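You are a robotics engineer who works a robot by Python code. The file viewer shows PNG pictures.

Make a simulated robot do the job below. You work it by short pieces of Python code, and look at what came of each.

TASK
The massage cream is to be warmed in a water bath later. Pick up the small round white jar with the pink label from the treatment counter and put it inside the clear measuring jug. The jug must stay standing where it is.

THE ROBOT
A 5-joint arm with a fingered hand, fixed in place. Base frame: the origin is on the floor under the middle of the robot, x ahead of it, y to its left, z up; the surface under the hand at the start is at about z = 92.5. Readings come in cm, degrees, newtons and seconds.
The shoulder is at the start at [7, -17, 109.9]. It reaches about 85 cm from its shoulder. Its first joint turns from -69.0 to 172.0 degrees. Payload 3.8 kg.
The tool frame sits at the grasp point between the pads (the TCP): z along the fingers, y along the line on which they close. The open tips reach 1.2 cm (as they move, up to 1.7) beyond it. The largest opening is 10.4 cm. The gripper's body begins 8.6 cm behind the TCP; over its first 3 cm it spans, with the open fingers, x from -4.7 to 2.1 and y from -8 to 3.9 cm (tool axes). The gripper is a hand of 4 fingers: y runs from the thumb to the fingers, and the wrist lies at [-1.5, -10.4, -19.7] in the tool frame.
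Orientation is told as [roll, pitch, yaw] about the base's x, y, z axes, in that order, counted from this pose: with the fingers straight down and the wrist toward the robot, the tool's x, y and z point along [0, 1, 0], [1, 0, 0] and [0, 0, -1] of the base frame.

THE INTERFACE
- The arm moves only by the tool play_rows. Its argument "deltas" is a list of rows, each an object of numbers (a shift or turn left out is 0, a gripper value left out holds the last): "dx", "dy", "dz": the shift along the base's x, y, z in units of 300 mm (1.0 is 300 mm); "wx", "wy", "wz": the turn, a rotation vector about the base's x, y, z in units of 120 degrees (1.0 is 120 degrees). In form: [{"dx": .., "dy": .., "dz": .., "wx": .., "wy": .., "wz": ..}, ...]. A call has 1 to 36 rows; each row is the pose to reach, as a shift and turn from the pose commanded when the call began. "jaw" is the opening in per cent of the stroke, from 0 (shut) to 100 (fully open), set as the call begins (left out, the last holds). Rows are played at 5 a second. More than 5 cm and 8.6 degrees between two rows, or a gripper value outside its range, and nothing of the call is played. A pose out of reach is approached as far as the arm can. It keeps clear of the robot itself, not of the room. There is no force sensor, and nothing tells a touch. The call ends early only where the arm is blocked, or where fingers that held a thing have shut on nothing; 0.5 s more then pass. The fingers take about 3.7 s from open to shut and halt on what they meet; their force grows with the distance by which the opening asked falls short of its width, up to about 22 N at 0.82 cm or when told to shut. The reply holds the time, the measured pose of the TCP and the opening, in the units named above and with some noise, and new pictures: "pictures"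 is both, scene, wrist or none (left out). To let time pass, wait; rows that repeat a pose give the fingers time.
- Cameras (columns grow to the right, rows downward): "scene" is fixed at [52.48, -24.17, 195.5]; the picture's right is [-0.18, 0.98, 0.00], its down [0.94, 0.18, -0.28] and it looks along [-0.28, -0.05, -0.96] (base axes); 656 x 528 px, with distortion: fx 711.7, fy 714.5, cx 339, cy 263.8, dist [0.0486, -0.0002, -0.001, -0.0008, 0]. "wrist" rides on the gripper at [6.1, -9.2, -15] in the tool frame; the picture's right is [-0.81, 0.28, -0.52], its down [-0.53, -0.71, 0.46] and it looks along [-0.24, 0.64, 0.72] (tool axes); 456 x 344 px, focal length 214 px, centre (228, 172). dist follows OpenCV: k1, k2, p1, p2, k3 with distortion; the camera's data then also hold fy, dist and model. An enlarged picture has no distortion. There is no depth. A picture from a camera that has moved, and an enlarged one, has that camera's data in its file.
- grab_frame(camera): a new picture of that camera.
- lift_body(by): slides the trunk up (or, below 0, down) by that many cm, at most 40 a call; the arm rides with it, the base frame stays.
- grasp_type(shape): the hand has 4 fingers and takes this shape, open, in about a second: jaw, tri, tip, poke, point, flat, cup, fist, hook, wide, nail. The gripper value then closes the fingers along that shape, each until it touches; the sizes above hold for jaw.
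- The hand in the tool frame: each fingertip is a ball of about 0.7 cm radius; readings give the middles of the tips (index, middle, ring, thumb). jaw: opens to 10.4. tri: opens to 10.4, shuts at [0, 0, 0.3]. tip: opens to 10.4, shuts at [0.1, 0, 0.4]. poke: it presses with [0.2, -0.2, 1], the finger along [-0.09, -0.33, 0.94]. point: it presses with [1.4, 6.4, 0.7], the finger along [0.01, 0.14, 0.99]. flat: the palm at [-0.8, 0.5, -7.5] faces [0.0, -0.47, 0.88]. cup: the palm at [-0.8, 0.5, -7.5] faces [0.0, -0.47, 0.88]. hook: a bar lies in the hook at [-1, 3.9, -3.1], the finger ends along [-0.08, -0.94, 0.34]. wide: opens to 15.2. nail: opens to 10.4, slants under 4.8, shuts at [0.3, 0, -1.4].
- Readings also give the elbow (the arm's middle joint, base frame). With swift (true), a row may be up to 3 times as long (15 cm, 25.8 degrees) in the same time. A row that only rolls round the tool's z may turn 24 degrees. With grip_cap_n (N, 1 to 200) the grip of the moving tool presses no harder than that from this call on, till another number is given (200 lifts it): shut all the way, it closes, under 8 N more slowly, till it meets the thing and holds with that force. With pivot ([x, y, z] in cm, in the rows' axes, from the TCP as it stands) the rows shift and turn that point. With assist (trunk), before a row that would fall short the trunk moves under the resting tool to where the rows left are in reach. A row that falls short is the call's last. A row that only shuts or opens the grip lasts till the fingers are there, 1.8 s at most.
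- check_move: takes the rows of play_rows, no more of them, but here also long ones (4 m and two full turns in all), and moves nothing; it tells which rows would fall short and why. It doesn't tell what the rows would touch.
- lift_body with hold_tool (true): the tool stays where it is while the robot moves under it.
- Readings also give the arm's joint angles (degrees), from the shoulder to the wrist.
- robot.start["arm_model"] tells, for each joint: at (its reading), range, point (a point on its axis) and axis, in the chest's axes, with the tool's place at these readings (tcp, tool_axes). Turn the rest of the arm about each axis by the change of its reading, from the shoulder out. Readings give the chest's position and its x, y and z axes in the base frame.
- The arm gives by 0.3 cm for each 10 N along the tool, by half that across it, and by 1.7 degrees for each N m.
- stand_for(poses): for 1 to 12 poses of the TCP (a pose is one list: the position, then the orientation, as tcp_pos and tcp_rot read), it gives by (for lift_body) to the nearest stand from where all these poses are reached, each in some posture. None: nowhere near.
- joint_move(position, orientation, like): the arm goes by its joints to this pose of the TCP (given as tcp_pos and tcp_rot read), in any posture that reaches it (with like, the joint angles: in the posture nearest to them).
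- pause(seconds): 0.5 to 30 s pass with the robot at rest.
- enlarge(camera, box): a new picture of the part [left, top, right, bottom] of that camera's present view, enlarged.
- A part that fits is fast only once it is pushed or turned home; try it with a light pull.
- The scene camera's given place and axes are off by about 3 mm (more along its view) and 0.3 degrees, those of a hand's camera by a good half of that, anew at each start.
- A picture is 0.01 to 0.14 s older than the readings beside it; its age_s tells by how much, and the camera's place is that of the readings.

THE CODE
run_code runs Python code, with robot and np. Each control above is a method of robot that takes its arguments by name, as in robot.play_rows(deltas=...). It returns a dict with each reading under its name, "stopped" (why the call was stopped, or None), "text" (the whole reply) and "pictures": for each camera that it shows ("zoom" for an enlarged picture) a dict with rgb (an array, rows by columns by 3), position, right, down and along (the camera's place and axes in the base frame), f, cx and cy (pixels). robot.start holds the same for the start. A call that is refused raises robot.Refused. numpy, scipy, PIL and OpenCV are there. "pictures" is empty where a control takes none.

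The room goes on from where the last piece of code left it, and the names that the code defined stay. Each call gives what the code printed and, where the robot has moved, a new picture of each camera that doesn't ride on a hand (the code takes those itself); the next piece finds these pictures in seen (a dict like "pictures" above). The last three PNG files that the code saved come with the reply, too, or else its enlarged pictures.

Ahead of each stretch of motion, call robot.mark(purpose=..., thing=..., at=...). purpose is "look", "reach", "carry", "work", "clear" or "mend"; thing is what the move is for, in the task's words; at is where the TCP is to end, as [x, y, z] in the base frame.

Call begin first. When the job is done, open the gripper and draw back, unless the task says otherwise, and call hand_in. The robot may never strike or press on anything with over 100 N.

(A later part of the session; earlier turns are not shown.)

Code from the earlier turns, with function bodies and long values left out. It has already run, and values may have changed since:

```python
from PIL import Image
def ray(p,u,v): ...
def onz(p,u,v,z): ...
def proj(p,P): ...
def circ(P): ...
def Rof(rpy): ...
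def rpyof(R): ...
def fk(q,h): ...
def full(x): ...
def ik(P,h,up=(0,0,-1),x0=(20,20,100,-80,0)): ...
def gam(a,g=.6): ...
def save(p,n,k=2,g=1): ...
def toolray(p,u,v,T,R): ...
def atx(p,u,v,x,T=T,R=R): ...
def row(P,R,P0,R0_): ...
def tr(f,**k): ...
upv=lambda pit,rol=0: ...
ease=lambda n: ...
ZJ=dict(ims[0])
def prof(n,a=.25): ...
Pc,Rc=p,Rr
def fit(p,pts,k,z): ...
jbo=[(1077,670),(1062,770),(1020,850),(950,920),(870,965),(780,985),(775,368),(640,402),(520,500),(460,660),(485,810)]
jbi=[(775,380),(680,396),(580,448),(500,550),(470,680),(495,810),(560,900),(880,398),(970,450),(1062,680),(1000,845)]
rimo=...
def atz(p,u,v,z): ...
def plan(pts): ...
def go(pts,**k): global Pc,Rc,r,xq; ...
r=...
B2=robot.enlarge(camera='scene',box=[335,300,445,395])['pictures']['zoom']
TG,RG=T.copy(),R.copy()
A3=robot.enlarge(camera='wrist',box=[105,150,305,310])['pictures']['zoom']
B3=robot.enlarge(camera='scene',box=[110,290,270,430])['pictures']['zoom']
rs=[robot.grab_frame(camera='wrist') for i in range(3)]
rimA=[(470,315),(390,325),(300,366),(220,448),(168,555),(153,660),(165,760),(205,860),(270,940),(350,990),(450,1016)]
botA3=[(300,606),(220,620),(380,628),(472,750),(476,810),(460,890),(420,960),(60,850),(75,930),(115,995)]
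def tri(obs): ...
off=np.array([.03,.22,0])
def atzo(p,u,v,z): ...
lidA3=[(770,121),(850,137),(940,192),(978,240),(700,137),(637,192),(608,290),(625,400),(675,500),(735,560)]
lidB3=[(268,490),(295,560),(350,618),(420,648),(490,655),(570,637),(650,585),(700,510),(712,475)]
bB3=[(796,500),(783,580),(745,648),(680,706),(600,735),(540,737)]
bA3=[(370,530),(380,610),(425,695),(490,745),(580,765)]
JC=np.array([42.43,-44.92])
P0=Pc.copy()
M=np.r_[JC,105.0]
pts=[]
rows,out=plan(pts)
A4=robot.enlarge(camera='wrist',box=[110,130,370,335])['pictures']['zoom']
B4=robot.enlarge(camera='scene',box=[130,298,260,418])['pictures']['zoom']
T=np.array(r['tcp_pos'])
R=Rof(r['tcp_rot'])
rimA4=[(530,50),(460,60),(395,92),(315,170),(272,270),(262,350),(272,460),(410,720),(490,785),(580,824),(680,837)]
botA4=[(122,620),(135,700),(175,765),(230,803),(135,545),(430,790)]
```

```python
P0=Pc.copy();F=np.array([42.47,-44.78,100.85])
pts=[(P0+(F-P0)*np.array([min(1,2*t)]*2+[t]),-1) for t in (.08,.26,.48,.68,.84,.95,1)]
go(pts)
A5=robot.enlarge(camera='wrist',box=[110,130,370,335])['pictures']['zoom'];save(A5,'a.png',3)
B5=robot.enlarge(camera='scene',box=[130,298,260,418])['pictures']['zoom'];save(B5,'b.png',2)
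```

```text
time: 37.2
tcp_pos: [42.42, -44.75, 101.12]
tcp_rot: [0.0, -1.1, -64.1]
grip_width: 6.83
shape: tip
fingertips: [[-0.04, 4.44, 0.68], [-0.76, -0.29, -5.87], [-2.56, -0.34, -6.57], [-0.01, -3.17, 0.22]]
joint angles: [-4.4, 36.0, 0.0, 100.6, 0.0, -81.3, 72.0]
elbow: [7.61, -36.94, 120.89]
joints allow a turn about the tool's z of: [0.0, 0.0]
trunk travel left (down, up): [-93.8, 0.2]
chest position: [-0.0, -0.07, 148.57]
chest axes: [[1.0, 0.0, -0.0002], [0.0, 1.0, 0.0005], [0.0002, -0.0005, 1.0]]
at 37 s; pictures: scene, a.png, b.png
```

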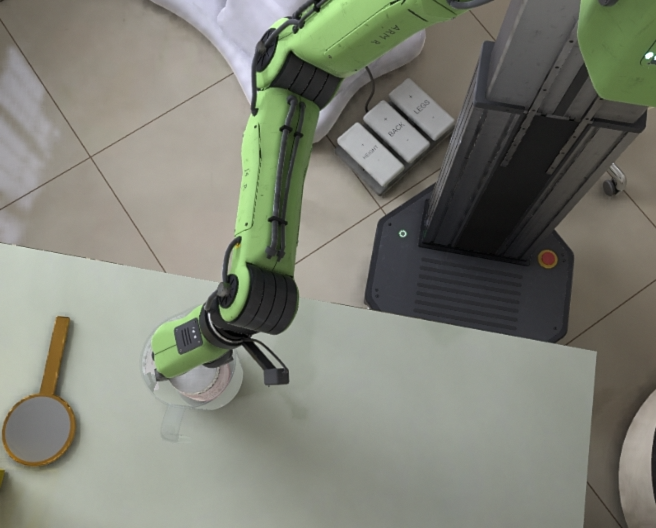

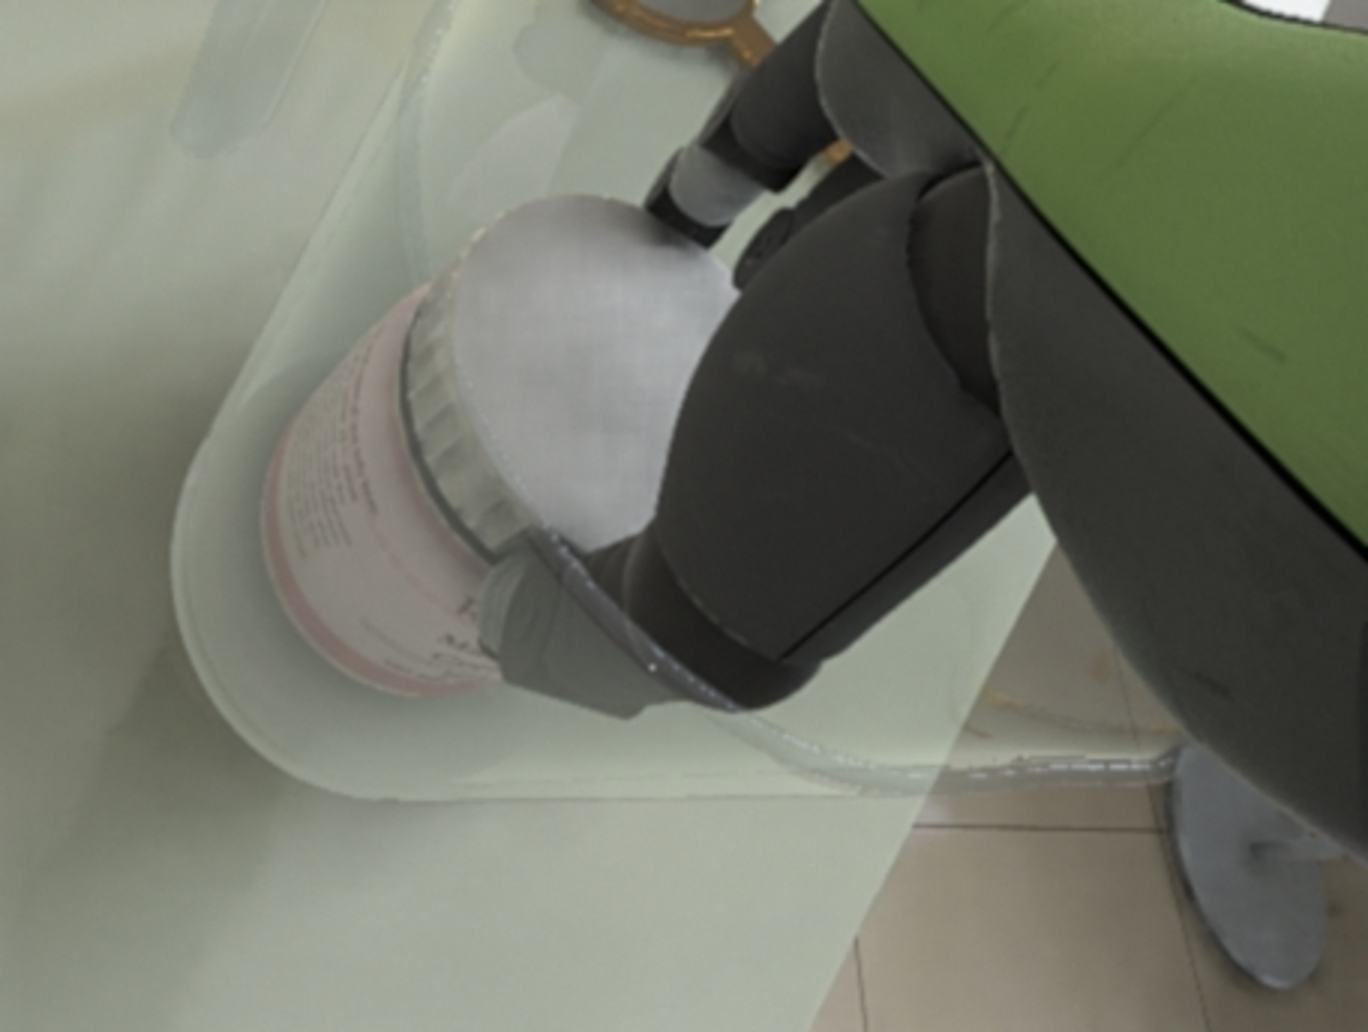

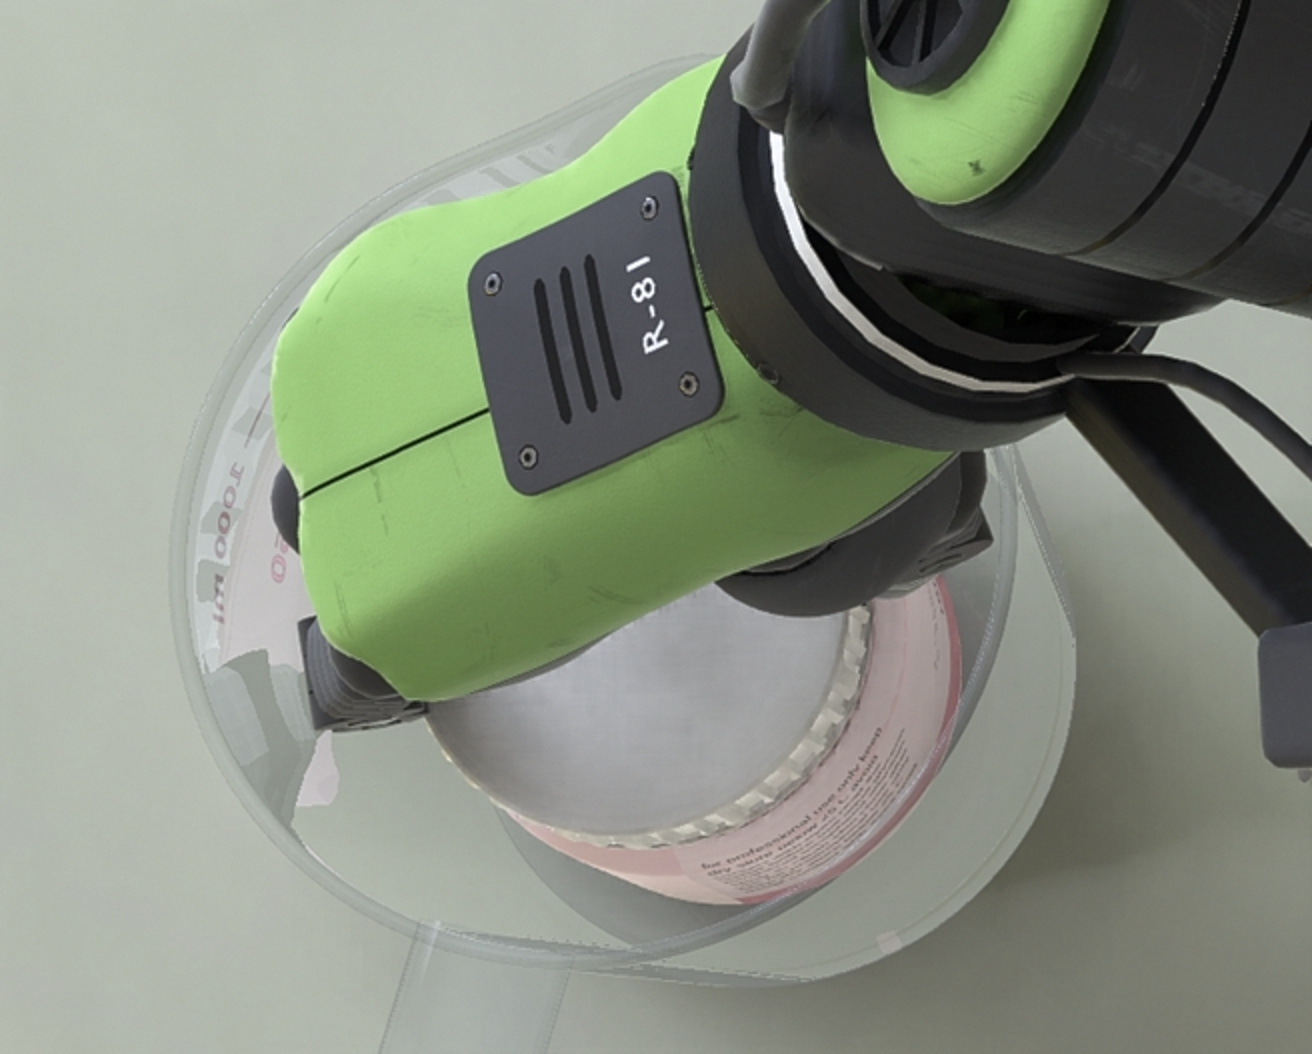

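```python
robot.mark(purpose='clear',thing='small round white jar with the pink label',at=[42.4,-42.5,116])
go([(F+[0,0,.1],-1),(F+[0,0,.2],-1),(F+[0,0,.25],-1)],jaw=72)
A6=robot.enlarge(camera='wrist',box=[110,130,370,335])['pictures']['zoom'];save(A6,'a.png',3)
B6=robot.enlarge(camera='scene',box=[130,298,260,418])['pictures']['zoom'];save(B6,'b.png',2)
```

```text
time: 38.0
tcp_pos: [42.39, -44.68, 101.08]
tcp_rot: [0.3, -1.1, -64.7]
grip_width: 7.5
shape: tip
fingertips: [[-0.01, 4.6, 0.62], [-0.76, -0.29, -5.87], [-2.56, -0.34, -6.57], [0.07, -3.58, 0.28]]
joint angles: [-4.3, 36.0, 0.0, 100.7, 0.0, -81.7, 72.3]
elbow: [8.07, -36.92, 120.91]
joints allow a turn about the tool's z of: [0.0, 0.0]
trunk travel left (down, up): [-93.8, 0.2]
chest position: [-0.0, -0.07, 148.57]
chest axes: [[1.0, 0.0, -0.0001], [0.0, 1.0, 0.0005], [0.0001, -0.0005, 1.0]]
at 38 s; pictures: scene, a.png, b.png
```

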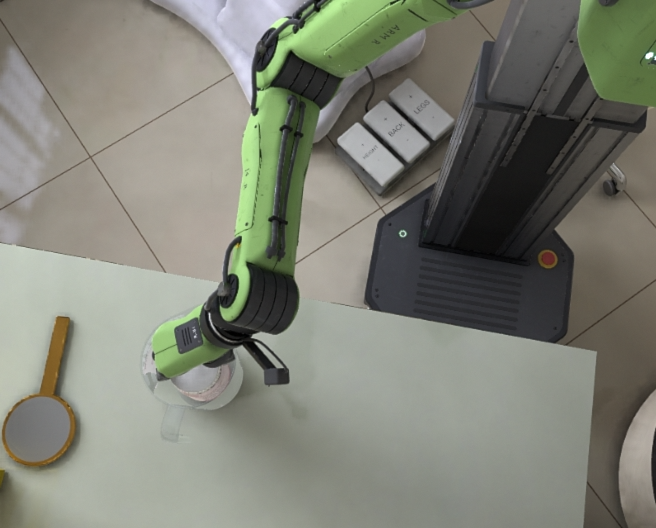

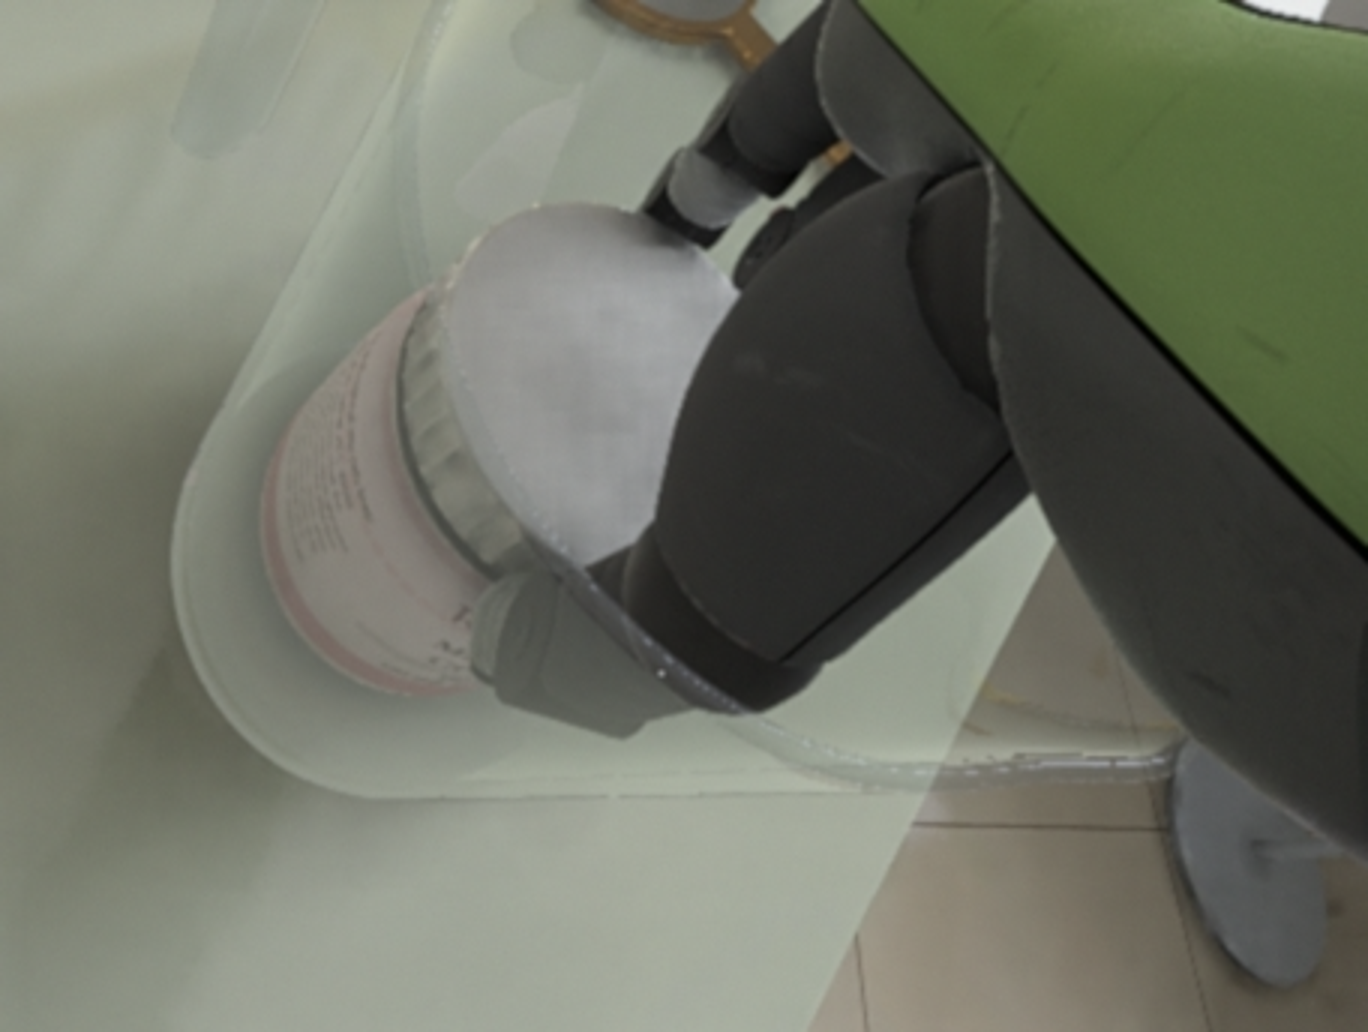

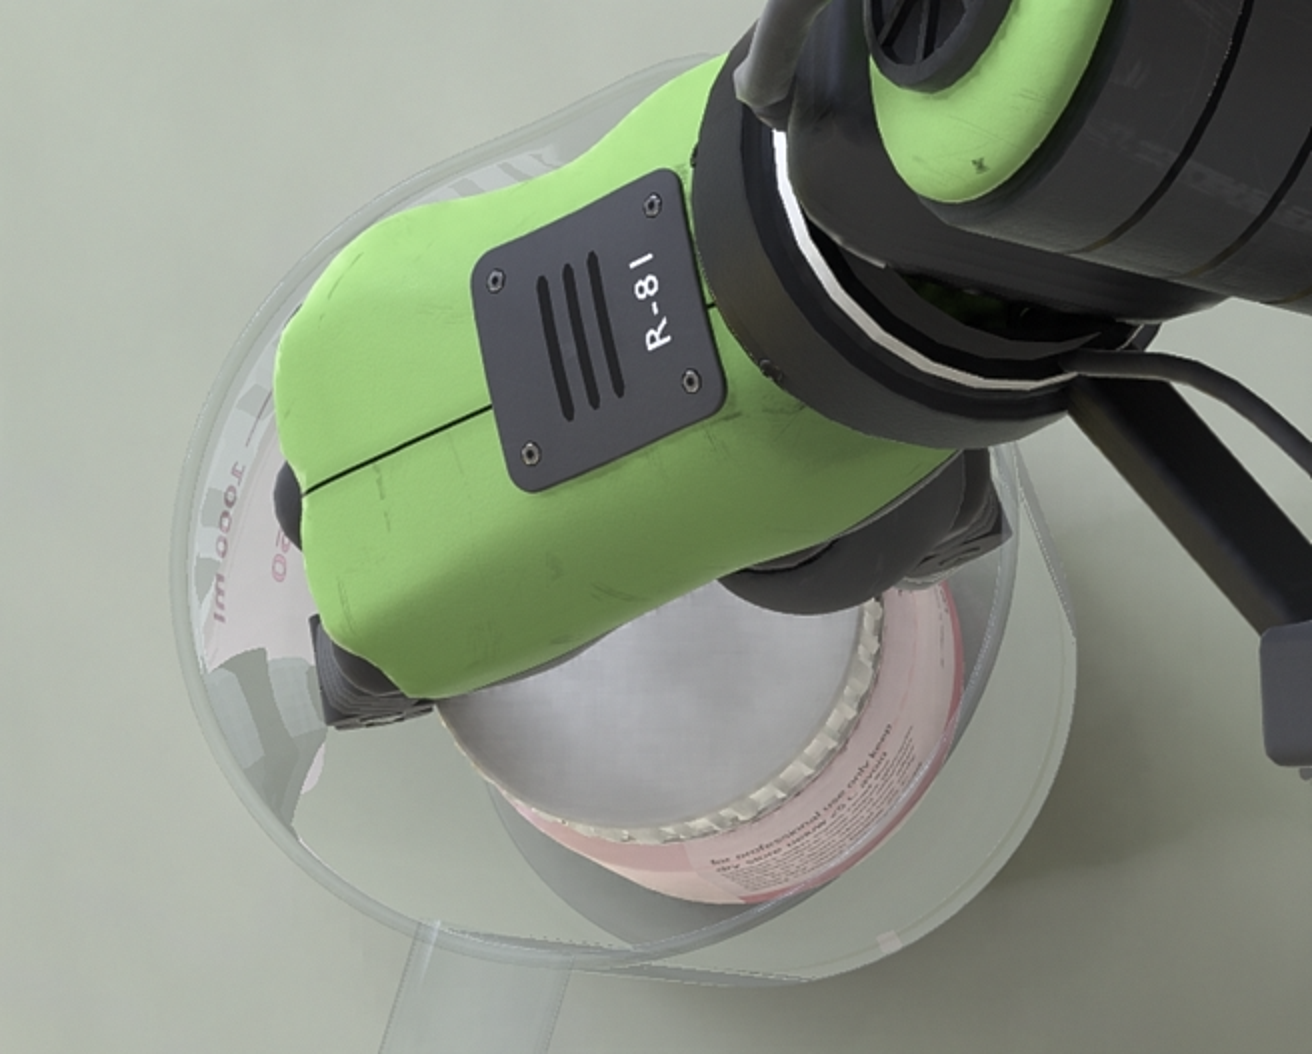

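```python
P0=Pc.copy();E=np.array([42.47,-44.8,110.5])
pts=[(P0+(E-P0)*t,-1-2.5*t*t) for t in prof(9,.4)]
rows,out=plan(pts)
for o in out: print(o[0],o[2],round(o[3],2),o[4])
go(pts,pictures='wrist');save(r['pictures']['wrist'],'w.png',2)
```

```text
[ 42.47 -44.78 101.42] [ -3.72  36.02 100.48 -82.65  72.47] 0.0 [  0.    -1.   -65.46]
[ 42.47 -44.78 102.31] [ -3.04  36.3  101.58 -85.41  73.68] 0.0 [ -0.    -1.04 -67.38]
[ 42.47 -44.79 103.61] [ -2.04  36.71 103.12 -89.22  75.2 ] 0.0 [ -0.    -1.18 -69.91]
[ 42.47 -44.79 105.07] [ -0.93  37.2  104.8  -93.18  76.56] 0.0 [ -0.    -1.45 -72.33]
[ 42.47 -44.79 106.53] [  0.13  37.74 106.46 -96.78  77.53] 0.0 [  0.    -1.83 -74.26]
[ 42.47 -44.79 107.99] [  1.13  38.34 108.13 -99.99  78.1 ] 0.0 [  0.    -2.34 -75.67]
[ 42.47 -44.8  109.29] [   1.94   38.92  109.64 -102.53   78.31] 0.0 [  0.    -2.9  -76.48]
[ 42.47 -44.8  110.18] [   2.46   39.36  110.7  -104.12   78.29] 0.0 [  0.    -3.33 -76.81]
[ 42.47 -44.8  110.5 ] [   2.64   39.52  111.08 -104.65   78.25] 0.0 [  0.    -3.5  -76.89]
time: 40.2
tcp_pos: [42.5, -44.72, 110.47]
tcp_rot: [0.0, -3.6, -76.9]
grip_width: 7.78
shape: tip
fingertips: [[0.01, 4.42, 0.33], [-0.86, -0.33, -4.66], [-2.57, -0.74, -5.48], [-0.09, -4.58, 0.33]]
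joint angles: [2.8, 39.5, 0.0, 111.5, 0.0, -105.1, 78.2]
elbow: [11.14, -38.63, 122.36]
joints allow a turn about the tool's z of: [0.0, 0.0]
trunk travel left (down, up): [-93.8, 0.2]
chest position: [-0.01, -0.04, 148.57]
chest axes: [[1.0, 0.0, -0.0001], [0.0, 1.0, 0.0003], [0.0001, -0.0003, 1.0]]
at 40 s; pictures: scene, w.png
```

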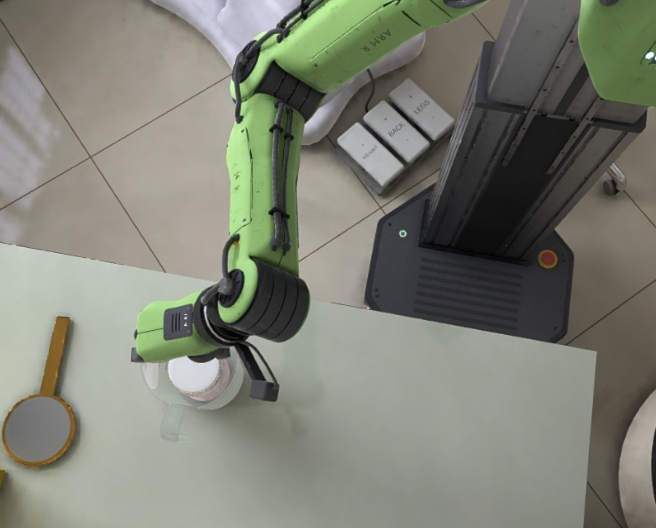

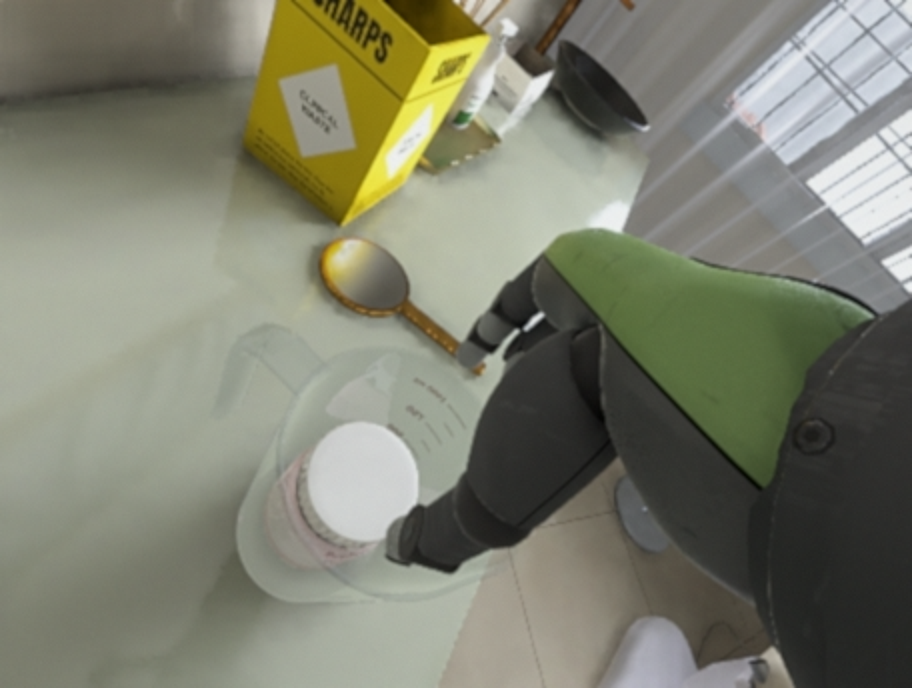

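```python
P0=Pc.copy();E=np.array([41,-32,117.])
robot.mark(purpose='clear',thing='clear measuring jug',at=E.tolist())
pts=[(P0+(E-P0)*np.array([t**1.3,t**1.3,1-(1-t)**2]),-3.5-3.5*(1-(1-t)**2)) for t in prof(9,.4)]
go(pts,jaw=100)
B7=robot.enlarge(camera='scene',box=[130,298,260,418])['pictures']['zoom']
Image.fromarray(np.hstack([ZJ['rgb'],B7['rgb']])).save('cmp.png')
save(robot.grab_frame(camera='wrist')['pictures']['wrist'],'w.png',2)
```

```text
time: 42.9
tcp_pos: [41.1, -31.87, 117.13]
tcp_rot: [0.1, -7.0, -40.5]
grip_width: 9.71
shape: tip
fingertips: [[0.02, 5.74, 0.29], [-0.86, -0.33, -4.66], [-2.57, -0.74, -5.48], [-0.01, -6.03, 0.06]]
joint angles: [-2.1, 32.7, 0.0, 139.0, 0.0, -105.3, 51.1]
elbow: [8.97, -35.26, 119.95]
joints allow a turn about the tool's z of: [0.0, 0.0]
trunk travel left (down, up): [-93.8, 0.2]
chest position: [-0.01, -0.03, 148.57]
chest axes: [[1.0, 0.0, 0.0], [0.0, 1.0, 0.0002], [0.0, -0.0002, 1.0]]
at 44 s; pictures: scene, cmp.png, w.png
```

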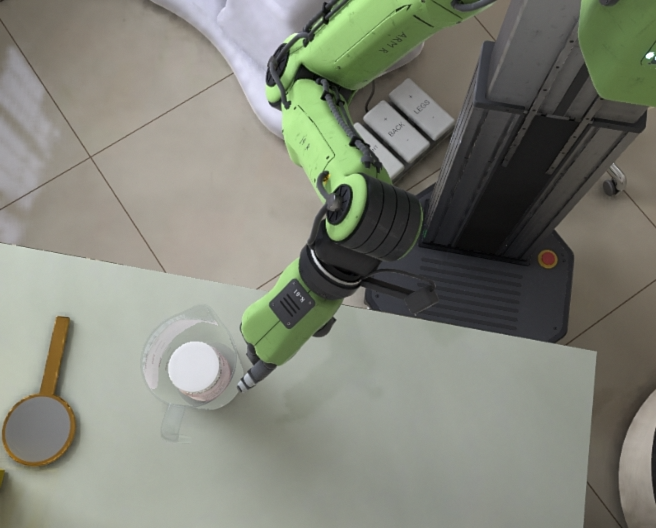

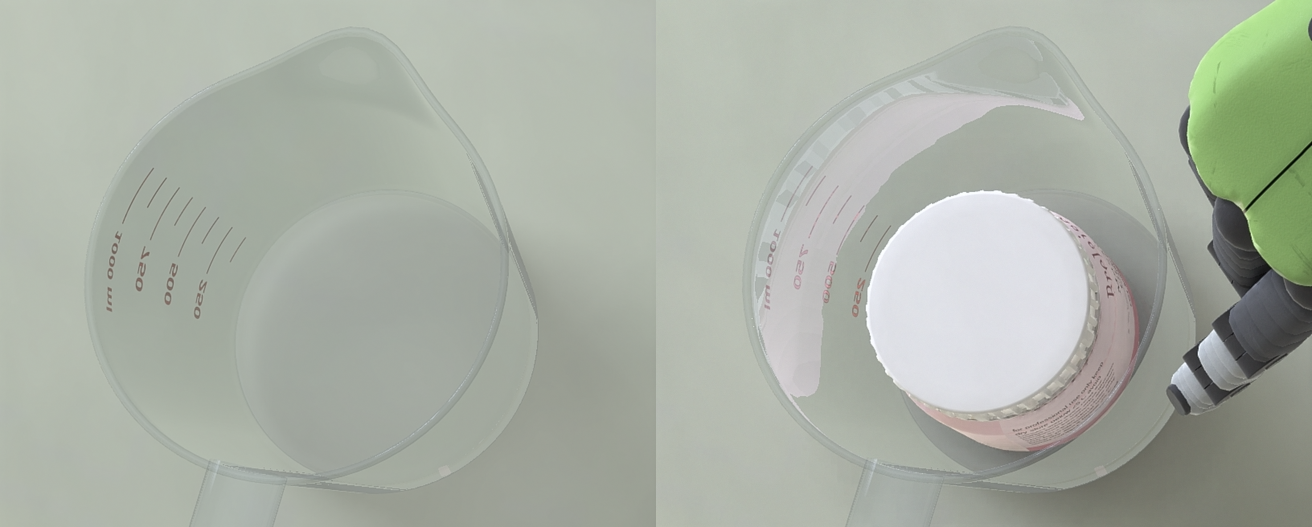

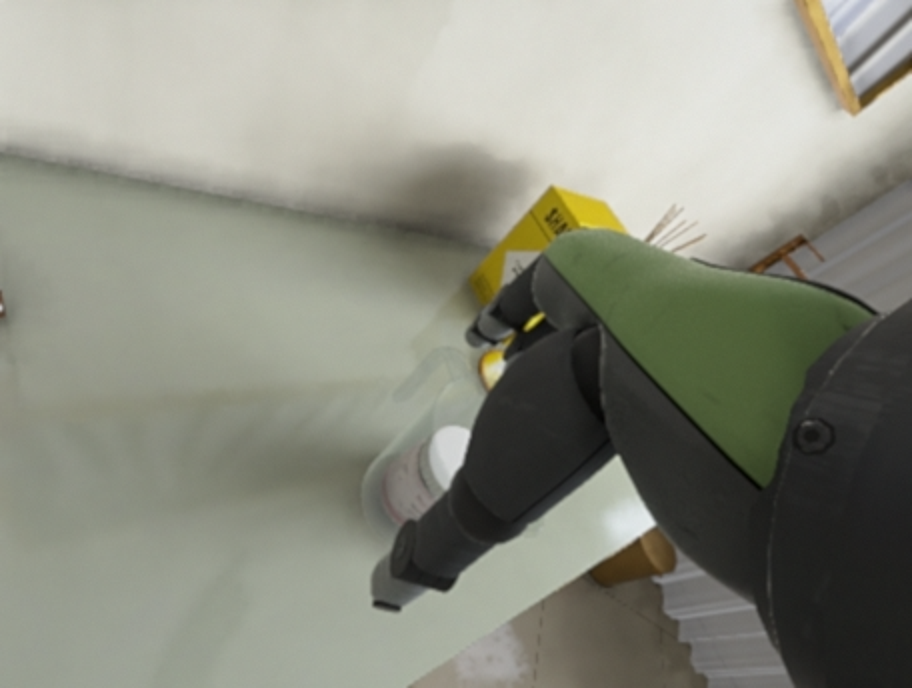

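Request:
hand_in()

```text
Handed in.
```

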